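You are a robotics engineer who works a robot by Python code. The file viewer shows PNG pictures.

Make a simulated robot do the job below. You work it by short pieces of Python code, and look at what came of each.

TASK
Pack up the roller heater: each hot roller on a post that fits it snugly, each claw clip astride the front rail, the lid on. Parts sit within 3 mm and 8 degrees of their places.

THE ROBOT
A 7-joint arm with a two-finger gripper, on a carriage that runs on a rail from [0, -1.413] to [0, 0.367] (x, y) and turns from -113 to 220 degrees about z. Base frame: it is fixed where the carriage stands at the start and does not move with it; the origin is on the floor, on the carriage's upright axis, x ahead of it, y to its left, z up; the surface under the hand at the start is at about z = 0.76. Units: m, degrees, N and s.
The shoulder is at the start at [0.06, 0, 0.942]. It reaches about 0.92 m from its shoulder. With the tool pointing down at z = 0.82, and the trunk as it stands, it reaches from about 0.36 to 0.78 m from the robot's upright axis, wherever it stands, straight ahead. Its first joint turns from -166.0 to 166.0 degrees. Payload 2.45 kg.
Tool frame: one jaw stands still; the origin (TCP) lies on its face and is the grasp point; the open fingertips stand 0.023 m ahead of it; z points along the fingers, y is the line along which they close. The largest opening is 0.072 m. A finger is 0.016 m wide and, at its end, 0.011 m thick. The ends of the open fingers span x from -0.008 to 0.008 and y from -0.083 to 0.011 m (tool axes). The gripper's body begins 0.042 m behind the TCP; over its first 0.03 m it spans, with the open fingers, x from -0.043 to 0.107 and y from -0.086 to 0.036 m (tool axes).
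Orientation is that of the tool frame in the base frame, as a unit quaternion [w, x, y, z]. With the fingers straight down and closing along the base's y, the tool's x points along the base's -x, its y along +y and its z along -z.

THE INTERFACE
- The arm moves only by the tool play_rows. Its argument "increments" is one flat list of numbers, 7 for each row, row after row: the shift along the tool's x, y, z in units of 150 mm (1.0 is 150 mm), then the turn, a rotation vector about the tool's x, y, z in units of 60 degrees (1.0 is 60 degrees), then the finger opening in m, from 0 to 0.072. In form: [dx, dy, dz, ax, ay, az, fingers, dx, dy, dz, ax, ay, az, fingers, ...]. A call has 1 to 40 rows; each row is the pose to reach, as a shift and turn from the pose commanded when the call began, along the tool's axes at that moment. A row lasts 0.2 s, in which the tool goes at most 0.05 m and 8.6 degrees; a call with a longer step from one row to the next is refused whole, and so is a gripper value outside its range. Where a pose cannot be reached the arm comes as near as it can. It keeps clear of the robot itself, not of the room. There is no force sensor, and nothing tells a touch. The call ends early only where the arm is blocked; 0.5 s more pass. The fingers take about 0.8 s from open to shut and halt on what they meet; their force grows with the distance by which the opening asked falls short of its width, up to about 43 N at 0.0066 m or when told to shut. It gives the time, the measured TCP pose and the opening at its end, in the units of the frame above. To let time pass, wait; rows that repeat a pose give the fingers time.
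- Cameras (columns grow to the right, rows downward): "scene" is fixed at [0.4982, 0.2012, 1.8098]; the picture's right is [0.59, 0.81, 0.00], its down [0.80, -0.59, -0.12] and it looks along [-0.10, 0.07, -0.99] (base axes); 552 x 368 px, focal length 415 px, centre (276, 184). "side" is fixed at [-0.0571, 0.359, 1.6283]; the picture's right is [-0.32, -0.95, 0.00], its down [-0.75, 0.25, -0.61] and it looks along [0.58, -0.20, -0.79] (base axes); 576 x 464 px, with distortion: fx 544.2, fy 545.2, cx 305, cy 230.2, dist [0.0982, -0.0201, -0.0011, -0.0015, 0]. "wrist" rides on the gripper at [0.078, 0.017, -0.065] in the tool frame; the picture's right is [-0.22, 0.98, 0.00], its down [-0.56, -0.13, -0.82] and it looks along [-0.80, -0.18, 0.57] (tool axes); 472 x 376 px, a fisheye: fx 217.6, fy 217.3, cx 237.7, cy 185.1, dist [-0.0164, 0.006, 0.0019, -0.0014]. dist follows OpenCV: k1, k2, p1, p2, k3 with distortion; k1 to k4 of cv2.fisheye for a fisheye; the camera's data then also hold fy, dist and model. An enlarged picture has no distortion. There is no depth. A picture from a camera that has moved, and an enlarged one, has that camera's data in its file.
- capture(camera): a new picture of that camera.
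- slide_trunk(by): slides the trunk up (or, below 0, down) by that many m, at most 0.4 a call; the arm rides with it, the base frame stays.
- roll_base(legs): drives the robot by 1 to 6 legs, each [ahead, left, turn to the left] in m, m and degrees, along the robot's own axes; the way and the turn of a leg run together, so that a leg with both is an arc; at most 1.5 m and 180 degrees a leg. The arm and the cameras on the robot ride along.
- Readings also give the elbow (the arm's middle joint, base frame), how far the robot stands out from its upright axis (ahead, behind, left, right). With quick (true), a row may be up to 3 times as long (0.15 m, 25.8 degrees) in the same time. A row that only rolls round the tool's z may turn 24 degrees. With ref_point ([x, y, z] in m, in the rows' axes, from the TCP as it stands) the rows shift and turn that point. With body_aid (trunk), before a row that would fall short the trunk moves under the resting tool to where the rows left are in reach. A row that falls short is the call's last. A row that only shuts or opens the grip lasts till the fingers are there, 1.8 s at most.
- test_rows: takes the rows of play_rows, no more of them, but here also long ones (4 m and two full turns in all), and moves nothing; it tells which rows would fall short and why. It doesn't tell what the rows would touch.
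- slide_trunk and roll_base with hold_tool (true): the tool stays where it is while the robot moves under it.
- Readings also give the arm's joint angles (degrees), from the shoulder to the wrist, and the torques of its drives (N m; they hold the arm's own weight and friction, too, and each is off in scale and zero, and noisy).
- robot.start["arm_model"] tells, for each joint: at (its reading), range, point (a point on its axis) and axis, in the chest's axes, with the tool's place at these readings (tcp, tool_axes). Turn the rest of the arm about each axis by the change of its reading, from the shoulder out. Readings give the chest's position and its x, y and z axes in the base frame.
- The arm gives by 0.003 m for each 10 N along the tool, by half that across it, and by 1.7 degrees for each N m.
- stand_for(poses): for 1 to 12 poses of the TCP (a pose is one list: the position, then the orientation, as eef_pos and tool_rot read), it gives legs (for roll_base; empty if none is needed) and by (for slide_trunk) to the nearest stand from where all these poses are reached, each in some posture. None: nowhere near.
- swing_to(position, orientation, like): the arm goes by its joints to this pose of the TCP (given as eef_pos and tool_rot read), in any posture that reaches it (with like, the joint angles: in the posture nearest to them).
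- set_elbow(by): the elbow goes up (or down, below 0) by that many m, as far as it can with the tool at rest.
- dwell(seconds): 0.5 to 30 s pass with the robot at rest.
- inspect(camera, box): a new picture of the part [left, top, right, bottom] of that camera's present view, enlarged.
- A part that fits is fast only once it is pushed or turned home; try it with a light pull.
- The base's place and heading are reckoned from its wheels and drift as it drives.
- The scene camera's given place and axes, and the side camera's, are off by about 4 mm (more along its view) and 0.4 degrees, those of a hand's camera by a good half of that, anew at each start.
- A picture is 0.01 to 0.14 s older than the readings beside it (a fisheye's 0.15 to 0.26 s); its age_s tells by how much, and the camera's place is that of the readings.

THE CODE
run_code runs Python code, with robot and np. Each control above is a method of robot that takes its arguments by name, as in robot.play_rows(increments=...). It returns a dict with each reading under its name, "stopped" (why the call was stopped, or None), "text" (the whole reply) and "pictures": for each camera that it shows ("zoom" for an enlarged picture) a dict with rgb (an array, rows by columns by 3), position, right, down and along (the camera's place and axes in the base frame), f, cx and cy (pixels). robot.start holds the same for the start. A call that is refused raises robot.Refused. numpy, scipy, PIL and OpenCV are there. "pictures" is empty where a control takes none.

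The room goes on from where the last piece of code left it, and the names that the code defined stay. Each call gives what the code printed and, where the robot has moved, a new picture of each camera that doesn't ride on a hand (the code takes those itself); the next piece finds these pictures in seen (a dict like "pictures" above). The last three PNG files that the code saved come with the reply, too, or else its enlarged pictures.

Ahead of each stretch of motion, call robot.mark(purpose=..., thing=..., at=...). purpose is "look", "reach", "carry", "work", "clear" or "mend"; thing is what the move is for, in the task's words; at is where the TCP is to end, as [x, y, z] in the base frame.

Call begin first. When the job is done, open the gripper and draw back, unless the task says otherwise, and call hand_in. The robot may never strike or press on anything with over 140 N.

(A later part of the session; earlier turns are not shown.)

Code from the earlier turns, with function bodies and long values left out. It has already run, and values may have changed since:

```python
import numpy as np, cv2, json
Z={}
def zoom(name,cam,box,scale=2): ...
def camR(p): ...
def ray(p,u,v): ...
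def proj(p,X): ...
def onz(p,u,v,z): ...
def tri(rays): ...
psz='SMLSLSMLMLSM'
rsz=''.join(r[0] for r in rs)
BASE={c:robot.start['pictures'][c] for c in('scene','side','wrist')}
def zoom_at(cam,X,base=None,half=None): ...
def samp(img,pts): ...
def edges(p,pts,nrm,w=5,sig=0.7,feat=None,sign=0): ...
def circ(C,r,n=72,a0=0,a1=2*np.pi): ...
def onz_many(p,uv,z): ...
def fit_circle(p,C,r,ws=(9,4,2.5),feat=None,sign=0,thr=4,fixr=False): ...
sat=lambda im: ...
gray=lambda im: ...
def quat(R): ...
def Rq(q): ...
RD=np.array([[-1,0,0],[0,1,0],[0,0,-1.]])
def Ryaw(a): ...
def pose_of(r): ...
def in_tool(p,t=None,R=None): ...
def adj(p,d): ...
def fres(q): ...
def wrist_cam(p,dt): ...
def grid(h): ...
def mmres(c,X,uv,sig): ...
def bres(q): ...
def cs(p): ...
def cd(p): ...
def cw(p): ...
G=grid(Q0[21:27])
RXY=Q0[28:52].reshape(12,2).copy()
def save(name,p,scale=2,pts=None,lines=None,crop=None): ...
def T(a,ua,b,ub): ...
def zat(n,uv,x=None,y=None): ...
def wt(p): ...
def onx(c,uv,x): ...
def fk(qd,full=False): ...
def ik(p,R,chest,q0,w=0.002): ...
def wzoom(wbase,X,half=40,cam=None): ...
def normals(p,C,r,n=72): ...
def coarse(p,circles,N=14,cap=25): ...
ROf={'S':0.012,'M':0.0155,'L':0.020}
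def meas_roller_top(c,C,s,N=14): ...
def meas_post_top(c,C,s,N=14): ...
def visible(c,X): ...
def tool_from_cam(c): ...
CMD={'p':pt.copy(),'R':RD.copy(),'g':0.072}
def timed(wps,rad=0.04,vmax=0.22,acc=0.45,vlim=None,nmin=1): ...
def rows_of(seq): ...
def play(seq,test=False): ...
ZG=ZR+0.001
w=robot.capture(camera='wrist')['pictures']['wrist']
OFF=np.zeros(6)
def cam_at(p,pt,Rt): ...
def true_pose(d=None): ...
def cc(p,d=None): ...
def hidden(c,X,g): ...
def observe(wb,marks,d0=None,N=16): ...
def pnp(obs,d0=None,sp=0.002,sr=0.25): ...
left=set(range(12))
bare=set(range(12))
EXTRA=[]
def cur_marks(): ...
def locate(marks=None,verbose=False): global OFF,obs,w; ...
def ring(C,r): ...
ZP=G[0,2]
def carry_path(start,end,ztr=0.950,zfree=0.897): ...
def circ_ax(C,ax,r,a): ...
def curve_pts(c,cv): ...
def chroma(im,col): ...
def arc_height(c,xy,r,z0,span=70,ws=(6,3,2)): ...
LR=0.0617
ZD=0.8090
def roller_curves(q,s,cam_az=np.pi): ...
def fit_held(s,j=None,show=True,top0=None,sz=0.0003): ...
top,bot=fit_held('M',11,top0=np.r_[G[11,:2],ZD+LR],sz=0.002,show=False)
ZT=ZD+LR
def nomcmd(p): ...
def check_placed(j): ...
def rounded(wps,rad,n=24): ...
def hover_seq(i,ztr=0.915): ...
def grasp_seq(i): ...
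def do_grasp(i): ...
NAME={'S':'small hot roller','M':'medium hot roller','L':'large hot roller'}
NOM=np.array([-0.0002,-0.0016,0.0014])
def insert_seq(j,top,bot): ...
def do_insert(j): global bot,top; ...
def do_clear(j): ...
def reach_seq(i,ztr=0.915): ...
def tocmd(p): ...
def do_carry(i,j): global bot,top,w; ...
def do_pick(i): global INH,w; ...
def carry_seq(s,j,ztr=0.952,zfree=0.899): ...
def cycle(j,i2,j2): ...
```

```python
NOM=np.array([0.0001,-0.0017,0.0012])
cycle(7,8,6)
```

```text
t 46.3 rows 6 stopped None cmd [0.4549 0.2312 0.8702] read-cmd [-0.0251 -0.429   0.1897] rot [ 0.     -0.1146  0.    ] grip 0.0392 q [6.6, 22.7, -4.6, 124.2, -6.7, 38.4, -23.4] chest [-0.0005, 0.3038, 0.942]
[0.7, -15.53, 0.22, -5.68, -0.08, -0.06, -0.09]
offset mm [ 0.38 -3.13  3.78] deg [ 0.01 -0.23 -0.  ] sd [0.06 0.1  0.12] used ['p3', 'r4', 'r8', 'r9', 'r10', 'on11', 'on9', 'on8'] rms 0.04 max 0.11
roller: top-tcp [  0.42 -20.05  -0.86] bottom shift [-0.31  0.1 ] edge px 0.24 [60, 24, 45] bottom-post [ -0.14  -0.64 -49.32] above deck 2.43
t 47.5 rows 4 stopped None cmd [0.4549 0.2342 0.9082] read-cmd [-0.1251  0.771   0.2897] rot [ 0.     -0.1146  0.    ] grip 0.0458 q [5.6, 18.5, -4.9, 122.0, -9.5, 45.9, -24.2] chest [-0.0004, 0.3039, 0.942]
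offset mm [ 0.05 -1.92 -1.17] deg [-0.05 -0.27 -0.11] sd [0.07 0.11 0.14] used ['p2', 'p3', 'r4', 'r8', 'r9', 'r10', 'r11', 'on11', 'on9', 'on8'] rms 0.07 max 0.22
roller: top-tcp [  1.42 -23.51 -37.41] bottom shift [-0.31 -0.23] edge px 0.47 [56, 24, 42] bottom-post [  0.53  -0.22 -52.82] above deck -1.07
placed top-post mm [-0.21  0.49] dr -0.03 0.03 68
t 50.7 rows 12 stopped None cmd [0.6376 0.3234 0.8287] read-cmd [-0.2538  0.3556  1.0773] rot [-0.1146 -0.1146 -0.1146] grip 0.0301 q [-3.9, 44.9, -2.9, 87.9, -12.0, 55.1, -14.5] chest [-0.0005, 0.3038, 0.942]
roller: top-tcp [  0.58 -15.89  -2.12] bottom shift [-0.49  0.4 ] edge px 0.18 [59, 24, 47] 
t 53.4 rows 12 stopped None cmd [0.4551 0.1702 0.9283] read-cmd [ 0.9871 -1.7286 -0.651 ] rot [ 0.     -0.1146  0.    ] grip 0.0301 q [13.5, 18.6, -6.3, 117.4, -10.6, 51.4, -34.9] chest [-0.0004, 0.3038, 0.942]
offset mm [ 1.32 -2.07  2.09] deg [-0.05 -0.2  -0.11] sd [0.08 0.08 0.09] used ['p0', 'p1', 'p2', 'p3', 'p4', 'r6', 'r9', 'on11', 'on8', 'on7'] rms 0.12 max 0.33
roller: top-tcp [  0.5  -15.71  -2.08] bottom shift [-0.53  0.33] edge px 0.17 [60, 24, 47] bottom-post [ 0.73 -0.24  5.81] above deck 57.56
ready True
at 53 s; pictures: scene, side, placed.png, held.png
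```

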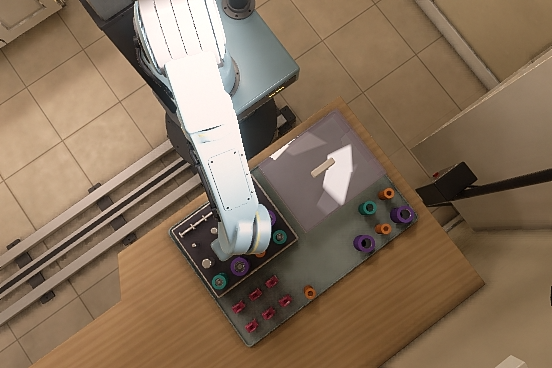

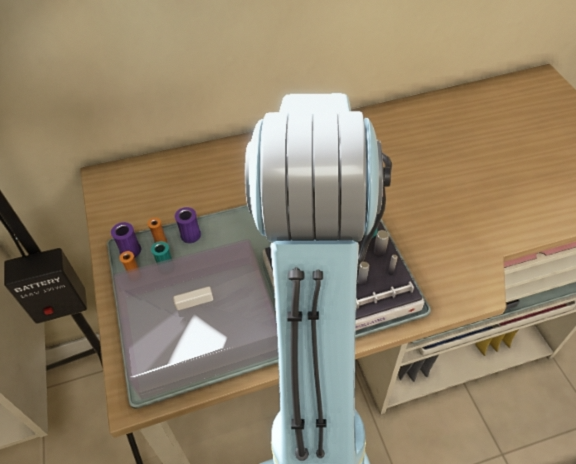

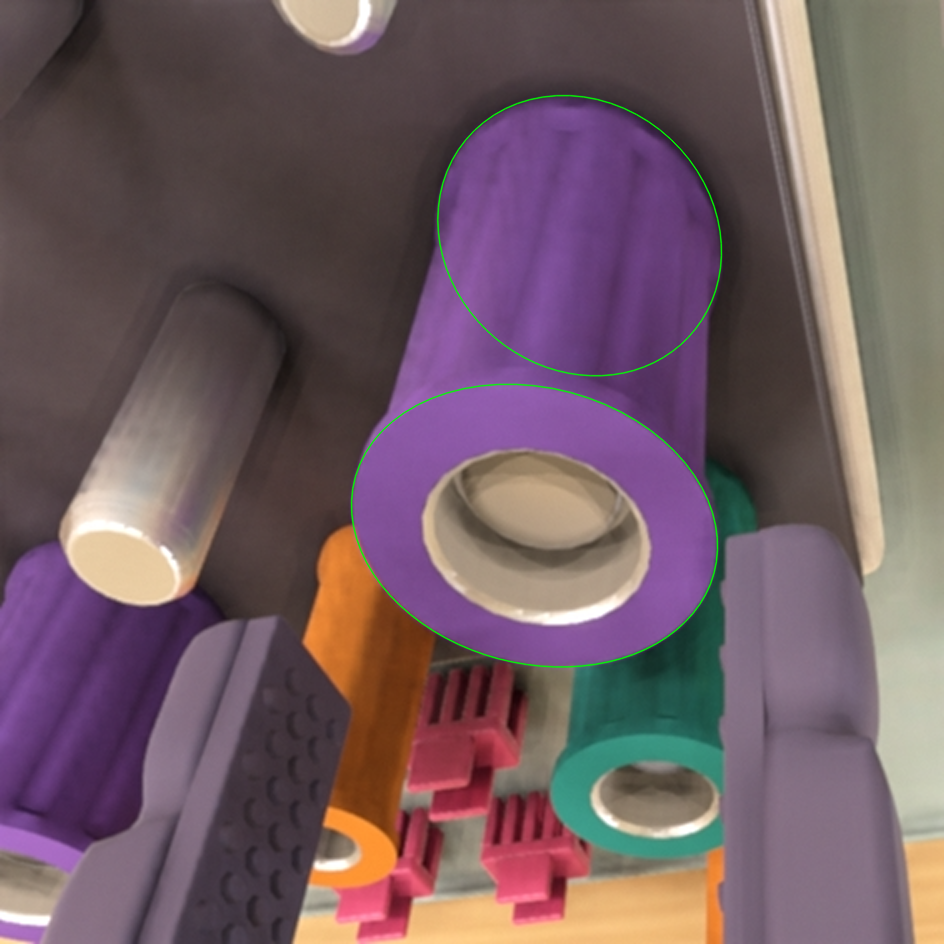

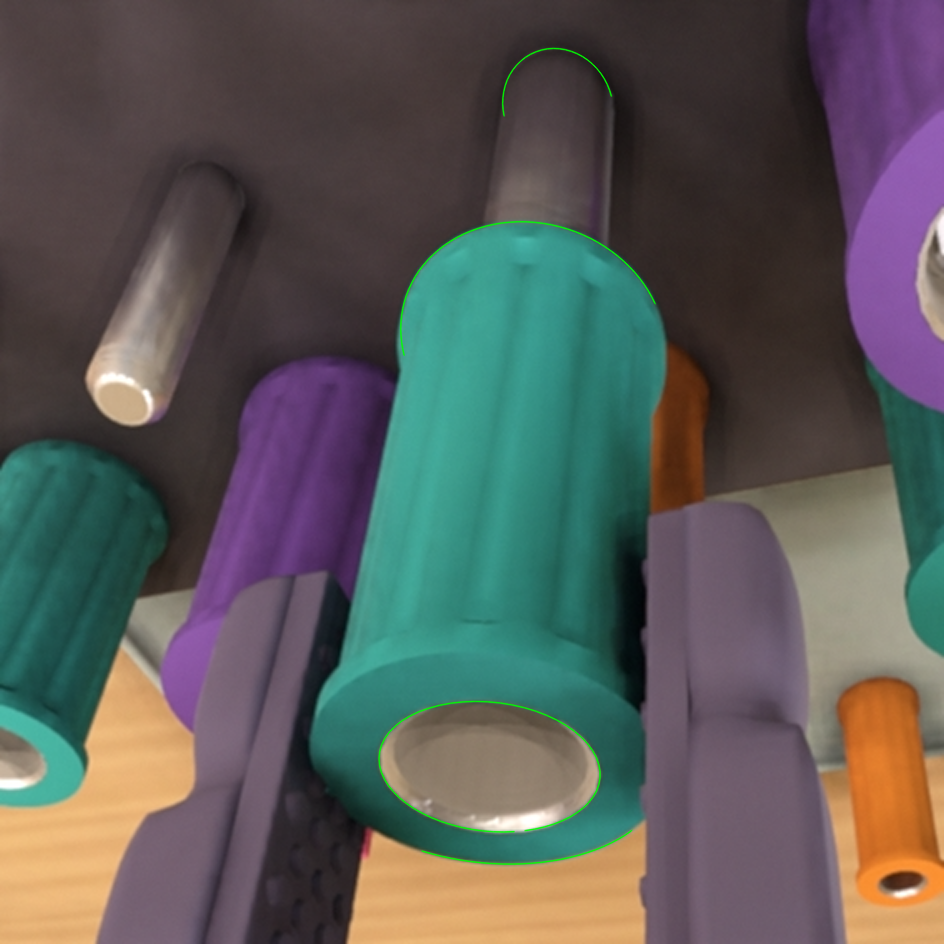

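```python
def do_insert(j):
    global top,bot
    r=play(insert_seq(j,top,bot)); print(r['joint torques']); locate(); top,bot=fit_held(psz[j],j,show=False)
    return bot[2]-ZD<0.0045 and not r['stopped']
cycle(6,6,5)
```

```text
t 55.1 rows 6 stopped None cmd [0.4547 0.1705 0.8714] read-cmd [ 0.1717 -1.1568  0.2182] rot [ 0.     -0.1146 -0.1146] grip 0.0301 q [12.6, 24.1, -7.4, 121.3, -5.1, 40.4, -34.1] chest [-0.0005, 0.3039, 0.942]
[-0.13, -16.86, -0.4, -5.81, -0.27, 0.02, 0.01]
offset mm [ 0.44 -1.84  1.19] deg [-0.08 -0.29 -0.14] sd [0.06 0.08 0.09] used ['p1', 'p2', 'p3', 'r6', 'r9', 'on11', 'on8', 'on7'] rms 0.09 max 0.28
roller: top-tcp [  0.46 -15.68  -2.03] bottom shift [-0.33  0.21] edge px 0.27 [60, 24, 45] bottom-post [ -0.38   0.13 -51.91] above deck -0.15
t 56.3 rows 4 stopped None cmd [0.4547 0.1735 0.9094] read-cmd [-0.3283 -0.2568  0.3182] rot [ 0.     -0.1146 -0.1146] grip 0.037 q [11.7, 20.0, -8.1, 119.3, -8.2, 47.6, -34.8] chest [-0.0005, 0.3038, 0.9419]
offset mm [-0.41 -2.6  -0.15] deg [-0.07 -0.24 -0.21] sd [0.08 0.06 0.11] used ['p1', 'p2', 'p3', 'r6', 'r9', 'r10', 'on11', 'on10', 'on8', 'on7'] rms 0.1 max 0.26
roller: top-tcp [  1.46 -18.49 -39.28] bottom shift [-0.27 -0.15] edge px 0.34 [57, 24, 44] bottom-post [ -0.16  -0.81 -52.5 ] above deck -0.75
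placed top-post mm [-0.66 -0.41] dr -0.05 0.02 66
t 59.8 rows 11 stopped None cmd [0.6514 0.2037 0.8287] read-cmd [ 0.3719 -1.1567  0.4773] rot [ 0.     -0.1146 -0.1146] grip 0.0229 q [6.2, 47.6, -5.5, 82.2, -10.5, 58.8, -29.0] chest [-0.0005, 0.3038, 0.9419]
roller: top-tcp [  0.63 -12.03  -1.19] bottom shift [ 0.2  -0.37] edge px 0.2 [59, 24, 45] 
t 62.5 rows 11 stopped None cmd [0.4552 0.111  0.9283] read-cmd [-0.2873 -1.0762 -0.551 ] rot [ 0.     -0.1146 -0.1146] grip 0.0229 q [19.4, 21.0, -8.3, 113.4, -9.9, 53.4, -44.1] chest [-0.0005, 0.3038, 0.9419]
offset mm [-0.35 -2.58  0.93] deg [-0.11 -0.32 -0.16] sd [0.11 0.1  0.11] used ['p1', 'p2', 'p4', 'r9', 'on11', 'on10', 'on7', 'on6'] rms 0.07 max 0.18
roller: top-tcp [  0.57 -11.91  -1.1 ] bottom shift [ 0.18 -0.48] edge px 0.18 [60, 24, 49] bottom-post [-0.2  -1.27  5.63] above deck 57.38
ready True
at 62 s; pictures: scene, side, placed.png, held.png
```

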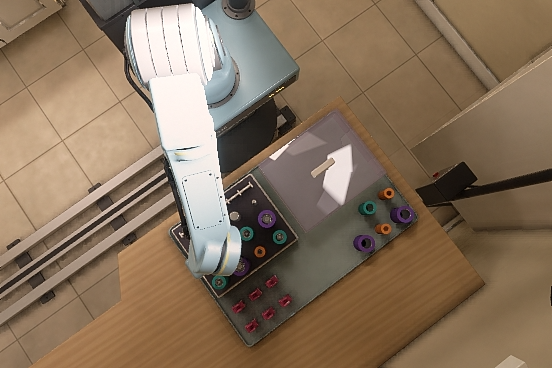

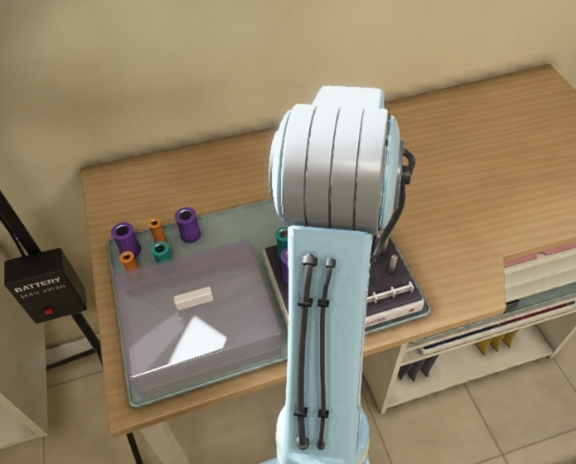

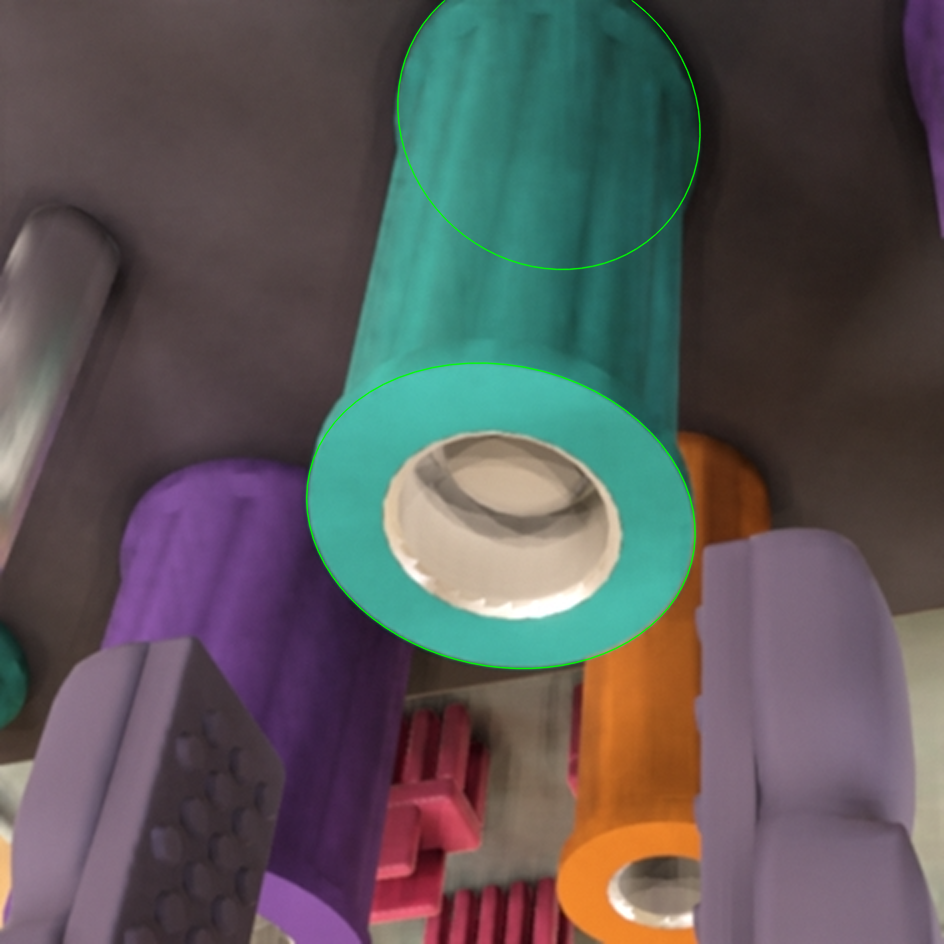

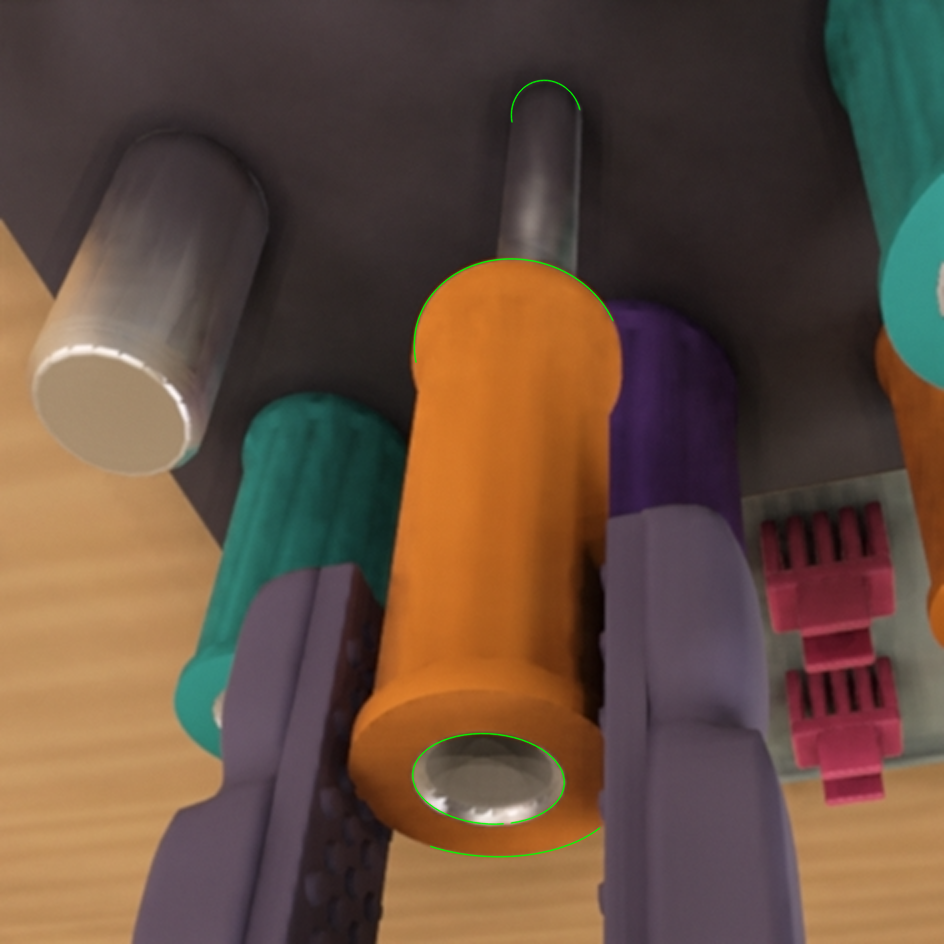

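```python
NOM=np.array([0.0001,-0.0019,0.0012])
cycle(5,9,4)
```

```text
t 64.1 rows 6 stopped None cmd [0.4553 0.1117 0.8704] read-cmd [-0.6558 -0.2645 -1.1047] rot [ 0.     -0.1146  0.    ] grip 0.0229 q [20.1, 26.4, -7.3, 117.0, -5.6, 42.7, -42.1] chest [-0.0005, 0.3038, 0.942]
[0.1, -16.75, -0.38, -6.13, -0.06, -0.1, -0.01]
offset mm [-0.11 -1.97  1.94] deg [-0.1  -0.4  -0.04] sd [0.08 0.09 0.1 ] used ['p1', 'p2', 'p4', 'on11', 'on10', 'on7', 'on6'] rms 0.1 max 0.3
roller: top-tcp [  0.44 -11.84  -0.96] bottom shift [ 0.45 -0.54] edge px 0.18 [60, 24, 49] bottom-post [  0.25   0.04 -51.07] above deck 0.68
t 65.4 rows 4 stopped None cmd [0.4553 0.1147 0.9084] read-cmd [-1.8558 -0.6645 -0.2047] rot [-0.1146 -0.1146 -0.1146] grip 0.0297 q [19.3, 22.5, -7.9, 115.2, -8.5, 49.4, -42.7] chest [-0.0004, 0.3038, 0.9419]
offset mm [-0.75 -1.79  0.68] deg [-0.13 -0.32 -0.2 ] sd [0.09 0.08 0.1 ] used ['p0', 'p1', 'p2', 'p4', 'r9', 'on11', 'on10', 'on7', 'on6'] rms 0.11 max 0.29
roller: top-tcp [  1.79 -15.53 -38.85] bottom shift [-0.29  0.03] edge px 0.21 [58, 24, 50] bottom-post [  0.2    0.11 -52.22] above deck -0.47
placed top-post mm [-0.07  0.26] dr -0.01 0.02 66
t 68.9 rows 14 stopped None cmd [0.6375 0.3859 0.8287] read-cmd [-2.5667  0.1783  0.0773] rot [-0.1146 -0.1146 -0.1146] grip 0.039 q [-11.4, 45.6, -5.2, 86.7, -10.0, 55.8, -10.3] chest [-0.0005, 0.3038, 0.9422]
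roller: top-tcp [  1.13 -20.36  -1.64] bottom shift [-0.25  0.2 ] edge px 0.22 [59, 24, 46] 
t 72.3 rows 15 stopped None cmd [0.4549 0.0634 0.9283] read-cmd [ 1.4955 -1.6237 -1.751 ] rot [ 0.     -0.1146 -0.1146] grip 0.039 q [23.5, 23.8, -10.1, 108.9, -9.3, 55.7, -51.2] chest [-0.0005, 0.3038, 0.9422]
offset mm [-0.36 -2.25  0.85] deg [-0.09 -0.32 -0.17] sd [0.18 0.13 0.19] used ['p0', 'p1', 'on11', 'on10', 'on9', 'on6', 'on5'] rms 0.06 max 0.18
roller: top-tcp [  1.09 -20.19  -1.61] bottom shift [-0.22  0.22] edge px 0.2 [60, 24, 44] bottom-post [-0.5  -0.32  5.04] above deck 56.79
ready True
at 72 s; pictures: scene, side, placed.png, held.png
```

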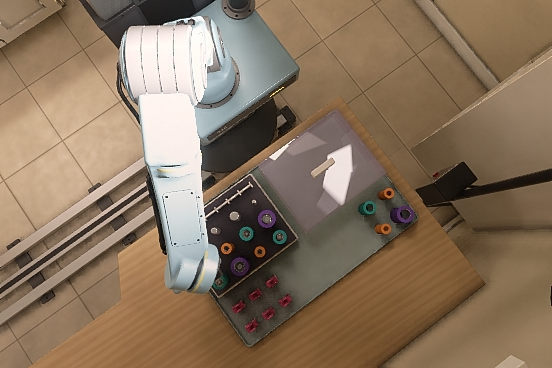

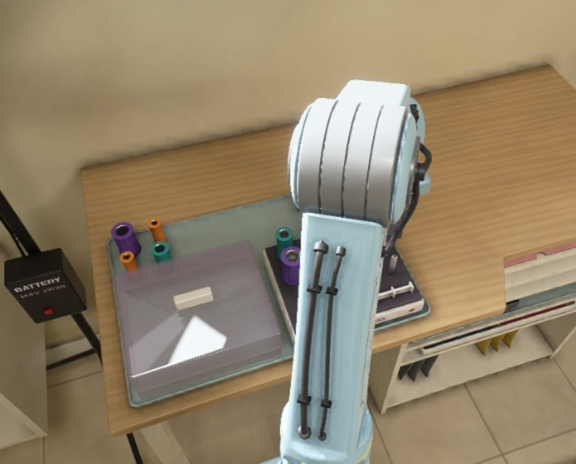

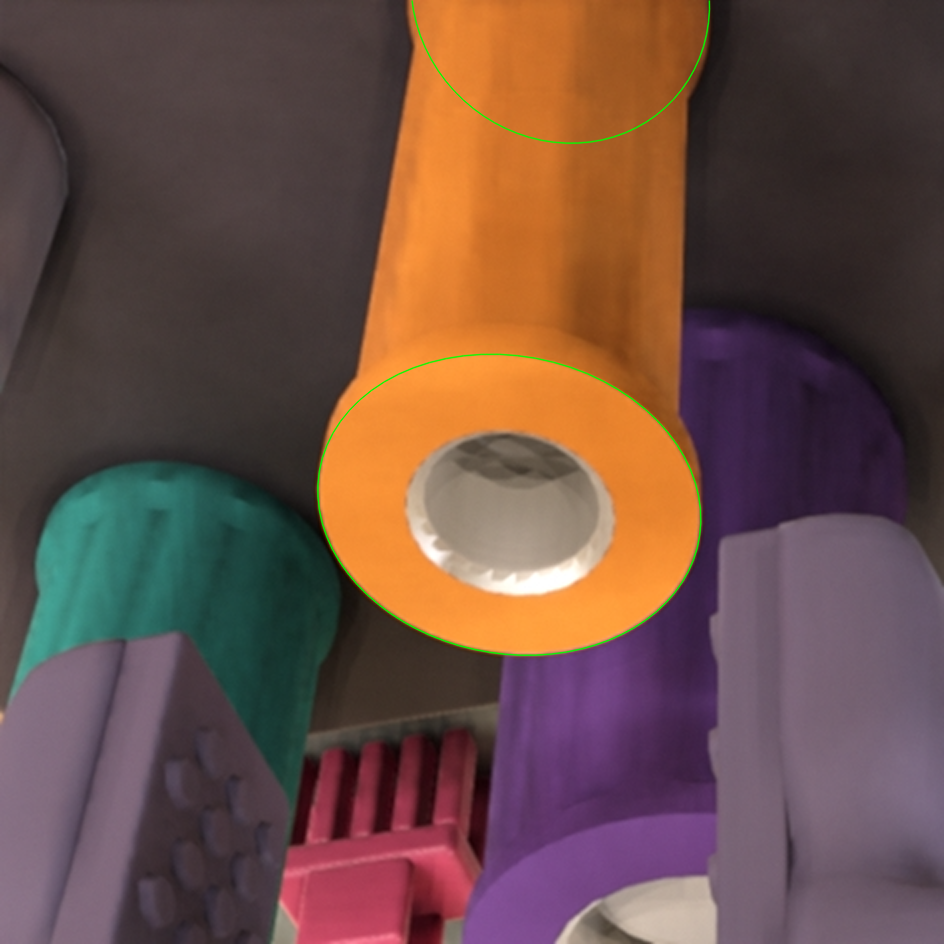

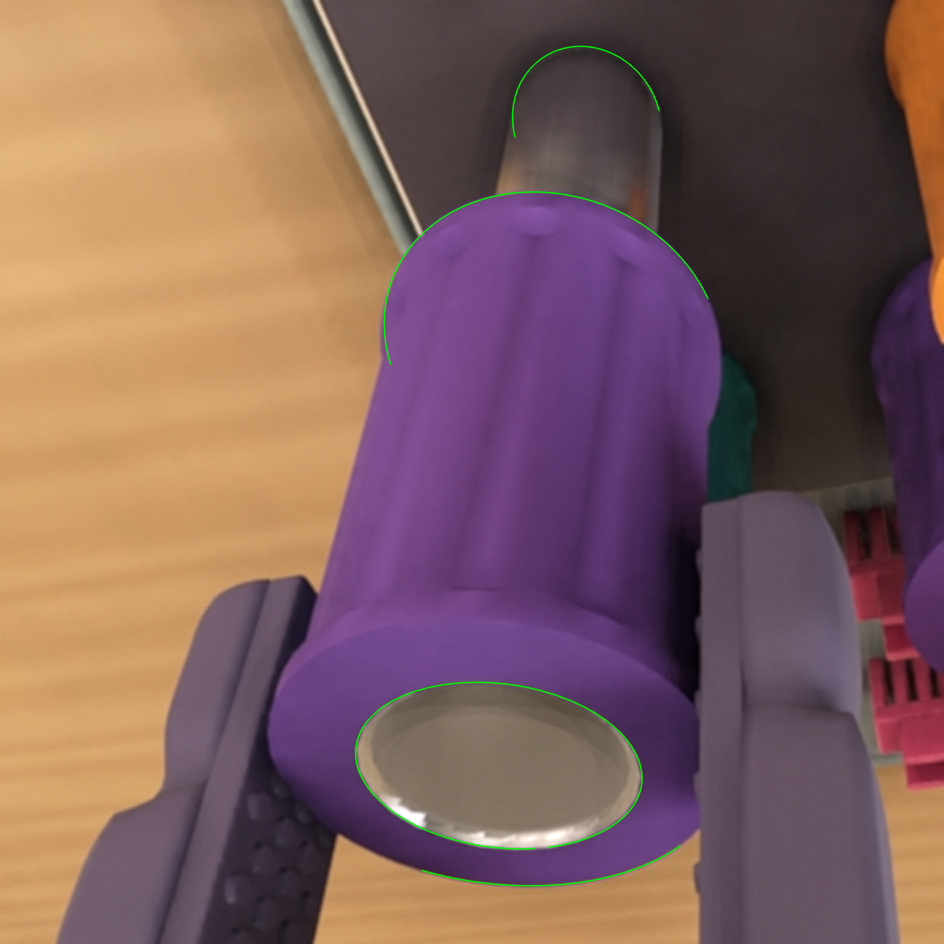

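```python
def scene_update(js=None,zt=None):
    zt=zt or ZT
    for k,(kind,C,s,name) in enumerate(EXTRA):
        j=int(name[2:])
        if js is not None and j not in js: continue
        C0=np.r_[G[j,:2],zt]; c=cs(zoom_at('scene',C0))
        try: Cm,dr,e,n=meas_roller_top(c,C0,s,6)
        except Exception: print(name,'hidden'); continue
        ok=abs(dr)<0.0003 and e<0.12 and n>60
        print(name,s,'scene top-post',np.round((Cm-C0)[:2]*1e3,2),'wrist',np.round((C-C0)[:2]*1e3,2),'dr',round(dr*1e3,2),round(e,2),n,ok)
        if ok: EXTRA[k]=(kind,Cm,s,name)
if do_insert(4):
    do_clear(4)
    okp=do_pick(10); print(okp)
    scene_update()
    for j in(11,7,6):
        C0=np.r_[G[j,:2],ZT]; c=cd(zoom_at('side',C0)); Cm,dr,e,n=meas_roller_top(c,C0,psz[j],10); 
        Cs=[m[1] for m in EXTRA if m[3]==f'on{j}'][0]
        print(j,dr,e,n,tri([ray(c,*proj(c,Cm)),ray(cs(BASE['scene']),*proj(cs(BASE['scene']),Cs))]))
    save('a',zoom_at('scene',G[5]+[0,0.03,0],half=75));
```

```text
t 73.8 rows 6 stopped None cmd [0.4551 0.0637 0.8709] read-cmd [0.3365 0.0239 0.1924] rot [-0.1146 -0.1146 -0.1146] grip 0.039 q [24.3, 28.9, -9.1, 112.4, -4.9, 45.5, -49.4] chest [-0.0005, 0.3038, 0.9422]
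[0.27, -18.0, 0.16, -5.97, -0.02, 0.0, -0.03]
offset mm [ 0.29 -1.56  1.42] deg [-0.09 -0.26 -0.15] sd [0.09 0.08 0.12] used ['p0', 'on10', 'on9', 'on8', 'on6', 'on5'] rms 0.02 max 0.04
roller: top-tcp [  1.13 -20.13  -1.62] bottom shift [-0.27  0.05] edge px 0.3 [59, 24, 41] bottom-post [  0.3    0.51 -51.74] above deck 0.01
t 75.0 rows 4 stopped None cmd [0.4551 0.0667 0.9089] read-cmd [1.0365 0.8239 0.1924] rot [-0.1146 -0.1146 -0.1146] grip 0.046 q [23.4, 25.1, -9.7, 110.6, -7.9, 52.0, -49.9] chest [-0.0005, 0.3038, 0.9422]
offset mm [ 0.15 -1.27 -0.29] deg [-0.11 -0.25 -0.24] sd [0.11 0.09 0.14] used ['p0', 'p1', 'on11', 'on10', 'on9', 'on8', 'on6', 'on5'] rms 0.06 max 0.15
roller: top-tcp [  1.97 -23.81 -39.39] bottom shift [-0.64 -0.12] edge px 0.42 [57, 24, 41] bottom-post [  0.63  -0.04 -53.22] above deck -1.47
placed top-post mm [-0.16  0.82] dr -0.08 0.04 69
t 79.2 rows 16 stopped None cmd [0.6373 0.4357 0.8287] read-cmd [-1.2098 -1.4145 -0.3227] rot [-0.1146 -0.1146 -0.1146] grip 0.0227 q [-16.9, 46.8, -6.6, 84.3, -9.2, 57.4, -6.8] chest [-0.0005, 0.3038, 0.9419]
roller: top-tcp [  1.22 -12.07   0.21] bottom shift [-0.97 -0.25] edge px 0.24 [60, 24, 45] 
True
on11 M scene top-post [ 0.   -0.33] wrist [-0.09 -0.28] dr -0.03 0.05 72 True
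on10 S scene top-post [0.17 0.43] wrist [0.08 0.47] dr 0.02 0.06 72 True
on9 L scene top-post [-0.35  0.57] wrist [-0.39  0.65] dr -0.07 0.04 72 True
on8 M scene top-post [ 0.13 -0.06] wrist [-0.04  0.07] dr -0.04 0.04 72 True
on7 L scene top-post [-0.08  0.42] wrist [-0.21  0.49] dr -0.07 0.06 72 True
on6 M scene top-post [-0.54 -0.49] wrist [-0.66 -0.41] dr -0.03 0.05 72 True
on5 S scene top-post [0.04 0.26] wrist [-0.07  0.26] dr -0.01 0.06 72 True
on4 L scene top-post [-0.02  0.69] wrist [-0.16  0.82] dr -0.07 0.06 71 True
11 -8.640630548522286e-05 0.043515354950568116 70 (array([0.5054, 0.2086, 0.8708]), array([0.0001, 0.0001]))
7 -4.914214183258589e-05 0.0466165690976017 71 (array([0.4555, 0.2093, 0.8708]), array([0.0001, 0.0001]))
6 -3.495996367428554e-05 0.039556103147632415 70 (array([0.4552, 0.1526, 0.8708]), array([0.0001, 0.0001]))
at 79 s; pictures: scene, side, placed.png, a.png
```

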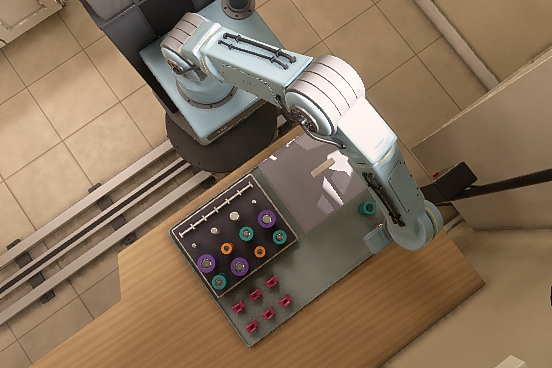

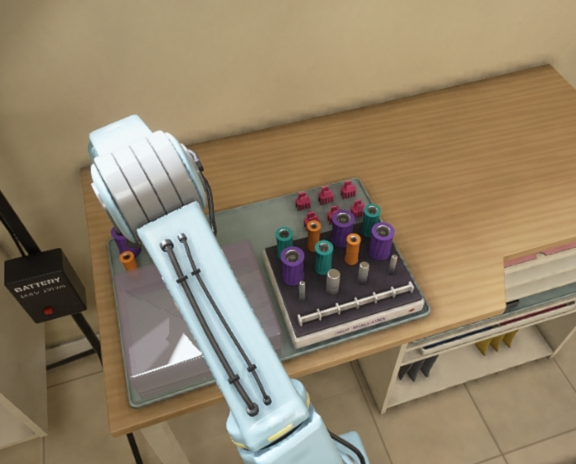

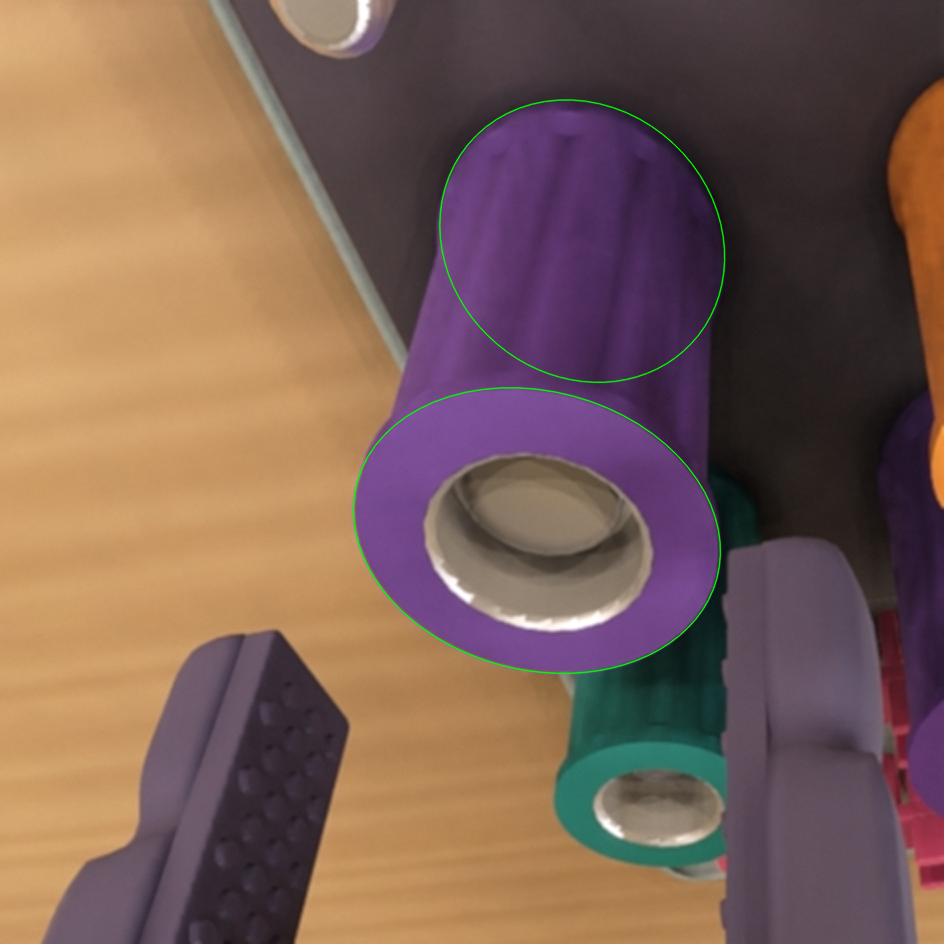

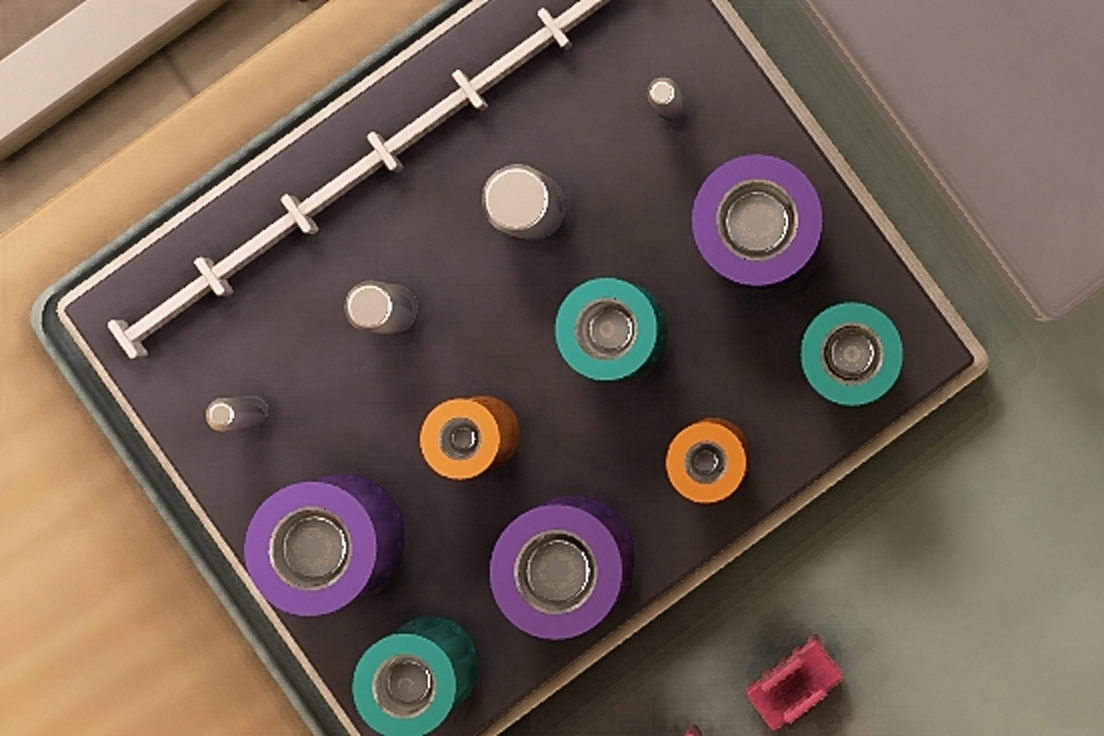

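```python
print(do_carry(10,3))
```

```text
t 82.5 rows 14 stopped None cmd [0.4047 0.2226 0.9283] read-cmd [-0.6802 -0.0758 -0.051 ] rot [-0.1146 -0.1146 -0.1146] grip 0.0227 q [1.6, 11.2, -12.9, 128.9, -8.5, 46.7, -29.2] chest [-0.0005, 0.3038, 0.9419]
offset mm [ 0.15 -1.96  1.31] deg [-0.13 -0.26 -0.16] sd [0.13 0.2  0.23] used ['p1', 'p2', 'r4', 'r11', 'on8', 'on5', 'on4'] rms 0.06 max 0.15
roller: top-tcp [  1.12 -11.91   0.32] bottom shift [-0.99 -0.41] edge px 0.17 [60, 23, 49] bottom-post [-0.8  -0.37  7.43] above deck 59.18
True
at 82 s; pictures: scene, side, held.png
```

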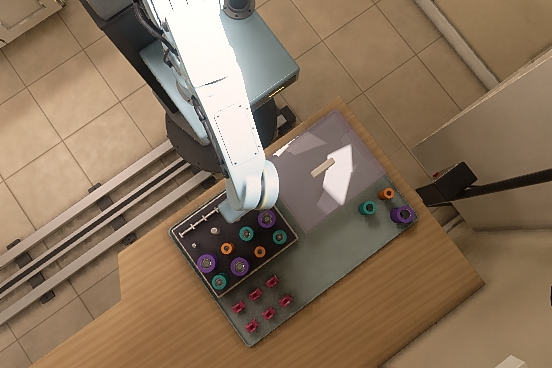

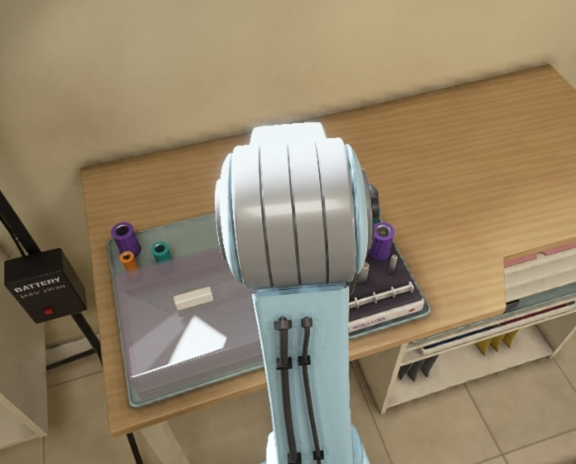

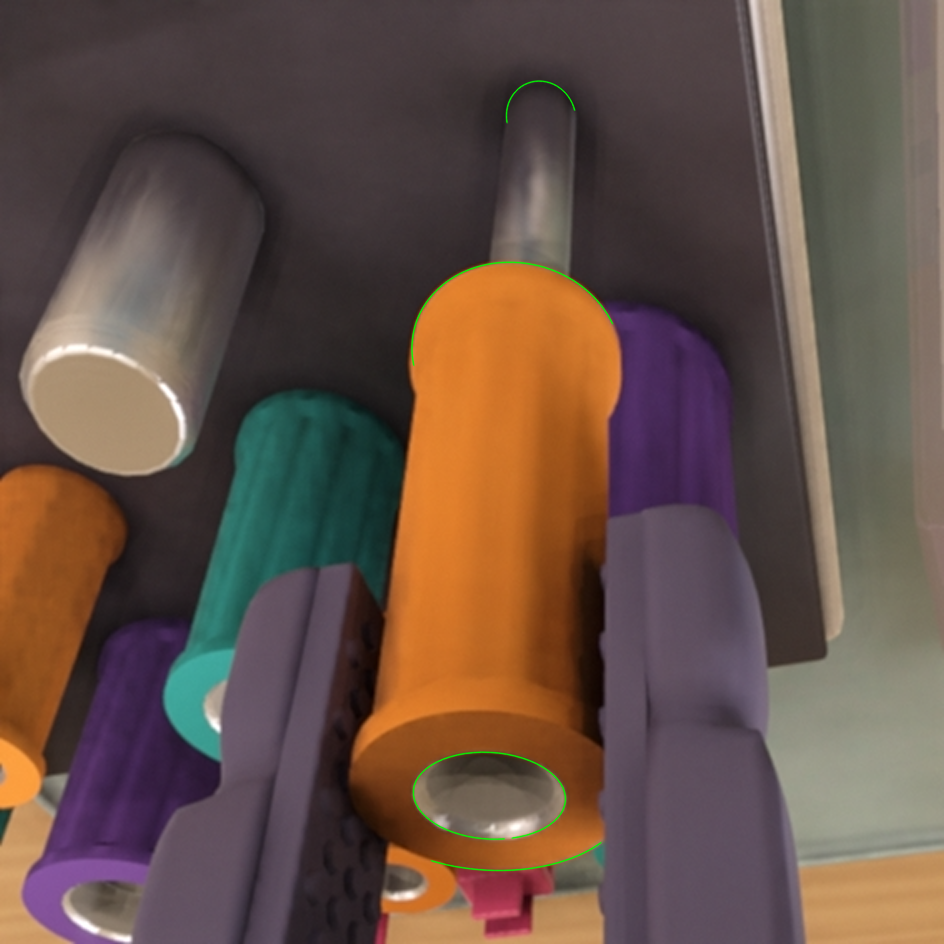

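```python
if do_insert(3): do_clear(3)
save('a',robot.inspect(camera='scene',box=[380,130,530,230])['pictures']['zoom']); Z['s_bat']=robot.inspect(camera='scene',box=[380,130,530,230])['pictures']['zoom']
Z['d_bat']=robot.inspect(camera='side',box=[0,200,200,360])['pictures']['zoom']; save('b',Z['d_bat']);
```

```text
t 84.2 rows 7 stopped None cmd [0.405  0.2227 0.869 ] read-cmd [-0.4112 -0.2167 -0.4832] rot [-0.1146  0.     -0.2292] grip 0.0227 q [3.3, 18.5, -11.3, 132.8, -1.6, 33.7, -28.7] chest [-0.0007, 0.3038, 0.942]
[-0.55, -12.54, 0.03, -5.37, 0.0, -0.33, -0.04]
offset mm [-0.26 -1.46  3.73] deg [ 0.   -0.38 -0.11] sd [0.68 0.38 0.51] used ['p0', 'on5', 'on4'] rms 0.06 max 0.09
roller: top-tcp [  1.05 -11.89   0.35] bottom shift [-0.77 -0.18] edge px 0.17 [60, 24, 49] bottom-post [ -0.73   0.52 -49.39] above deck 2.36
t 85.5 rows 4 stopped None cmd [0.405  0.2257 0.907 ] read-cmd [0.3888 1.1833 0.9168] rot [-0.1146  0.     -0.2292] grip 0.0301 q [1.5, 13.7, -12.4, 130.6, -6.1, 41.9, -28.0] chest [-0.0004, 0.3038, 0.9419]
offset mm [ 0.56 -0.38  0.23] deg [-0.26 -0.43 -0.26] sd [0.11 0.17 0.22] used ['p2', 'r4', 'r5', 'on10', 'on8', 'on5', 'on4'] rms 0.04 max 0.09
roller: top-tcp [  0.49 -16.75 -37.08] bottom shift [-0.02 -0.05] edge px 0.18 [58, 24, 50] bottom-post [  0.29  -0.13 -52.32] above deck -0.57
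placed top-post mm [-0.3   0.17] dr -0.04 0.02 68
at 85 s; pictures: scene, side, placed.png, a.png, b.png
```

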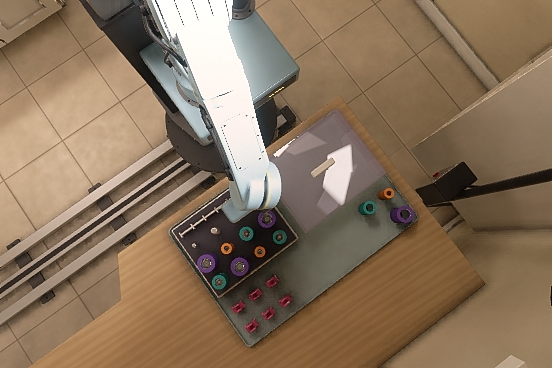

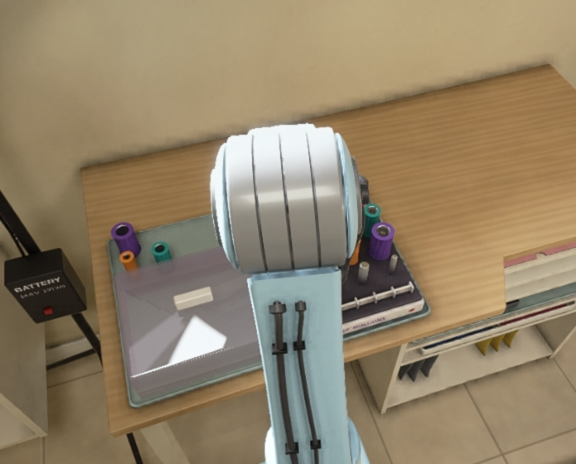

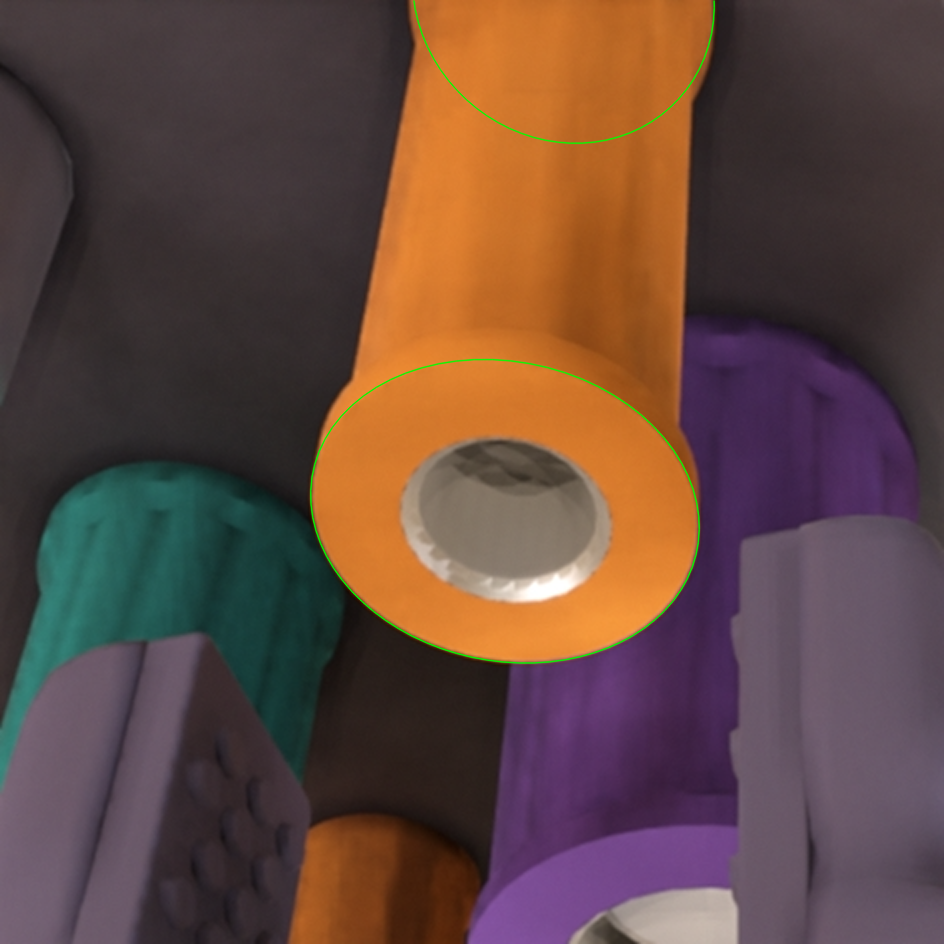

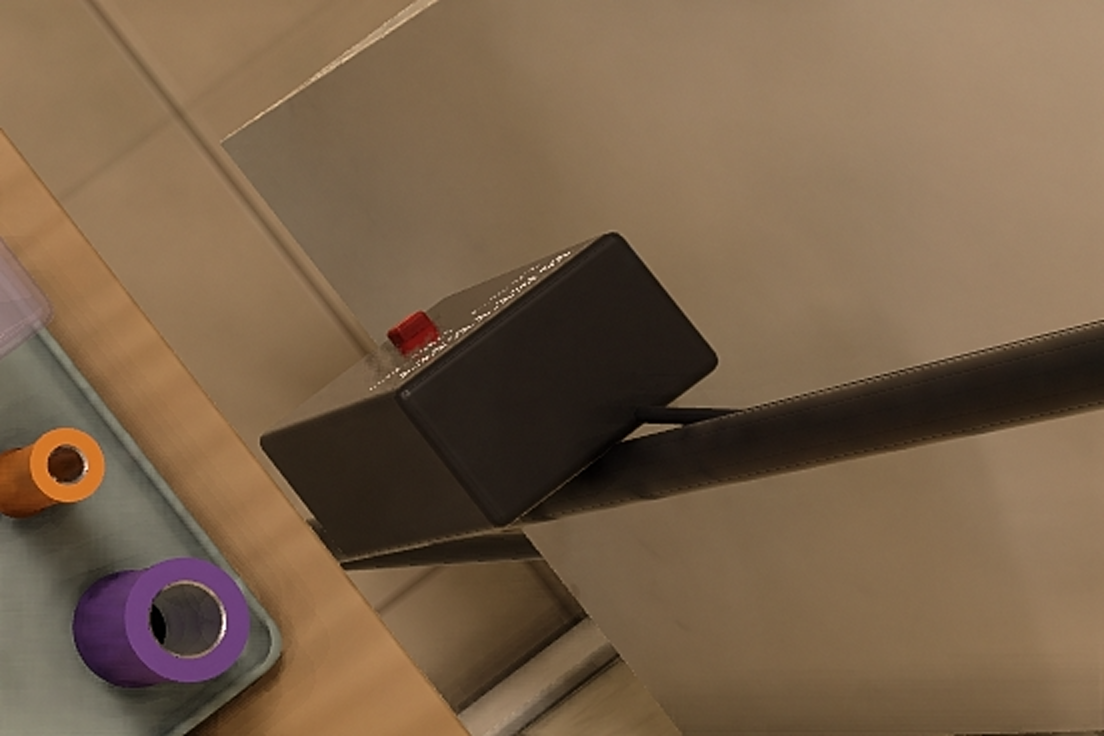

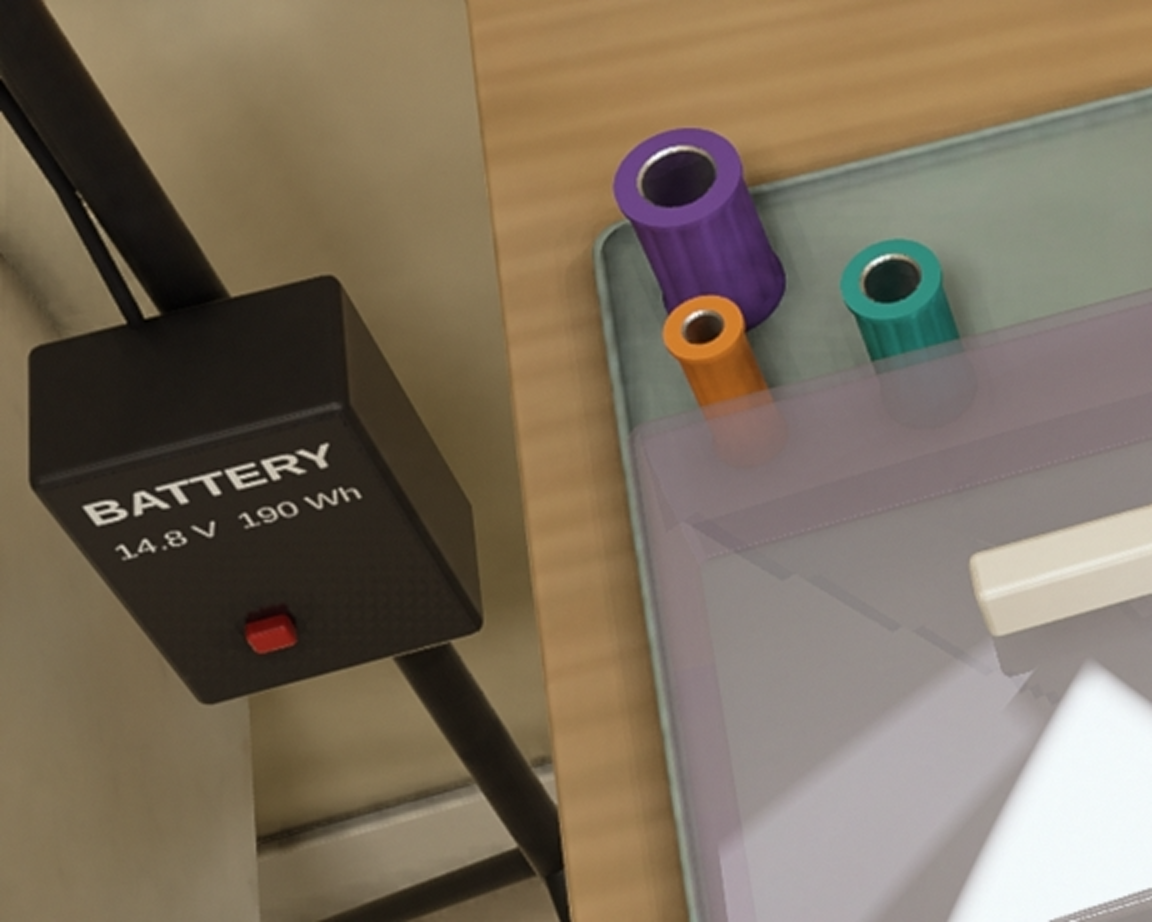

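```python
print(T('s_bat',(400,392),'d_bat',(343,407)),T('s_bat',(498,525),'d_bat',(335,276)),T('s_bat',(260,440),'d_bat',(481,630)))
```

```text
(array([0.6276, 0.6029, 0.7699]), np.float64(0.38)) (array([0.6831, 0.6019, 0.7691]), np.float64(0.05)) (array([0.6282, 0.6031, 0.6247]), np.float64(0.36))
at 85 s; pictures: none, as the robot has not moved
```

```python
if do_pick(11):
    scene_update([3])
    print(do_carry(11,2))
```

```text
t 89.3 rows 15 stopped None cmd [0.6372 0.5015 0.8287] read-cmd [ 0.8223 -0.0057 -1.6227] rot [-0.1146  0.     -0.2292] grip 0.0392 q [-23.3, 49.3, -7.4, 78.9, -9.5, 61.0, -2.1] chest [-0.0005, 0.3038, 0.942]
roller: top-tcp [ -0.92 -20.38  -0.57] bottom shift [-0.2   0.11] edge px 0.27 [58, 24, 47] 
on3 S scene top-post [-0.1   0.01] wrist [-0.3   0.17] dr -0.01 0.06 72 True
t 92.8 rows 15 stopped None cmd [0.4065 0.1748 0.9283] read-cmd [ 0.0847 -0.4234  1.649 ] rot [ 0.      0.     -0.2292] grip 0.0392 q [6.7, 13.2, -15.5, 126.2, -7.3, 47.8, -38.1] chest [-0.0005, 0.3038, 0.942]
offset mm [ 0.3  -2.16  1.39] deg [-0.18 -0.28 -0.23] sd [0.14 0.16 0.18] used ['p1', 'on11', 'on9', 'on7', 'on4', 'on3'] rms 0.03 max 0.05
roller: top-tcp [ -0.95 -20.15  -0.54] bottom shift [-0.35  0.12] edge px 0.22 [60, 22, 45] bottom-post [-0.37 -0.29  6.64] above deck 58.39
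True
at 93 s; pictures: scene, side, held.png
```

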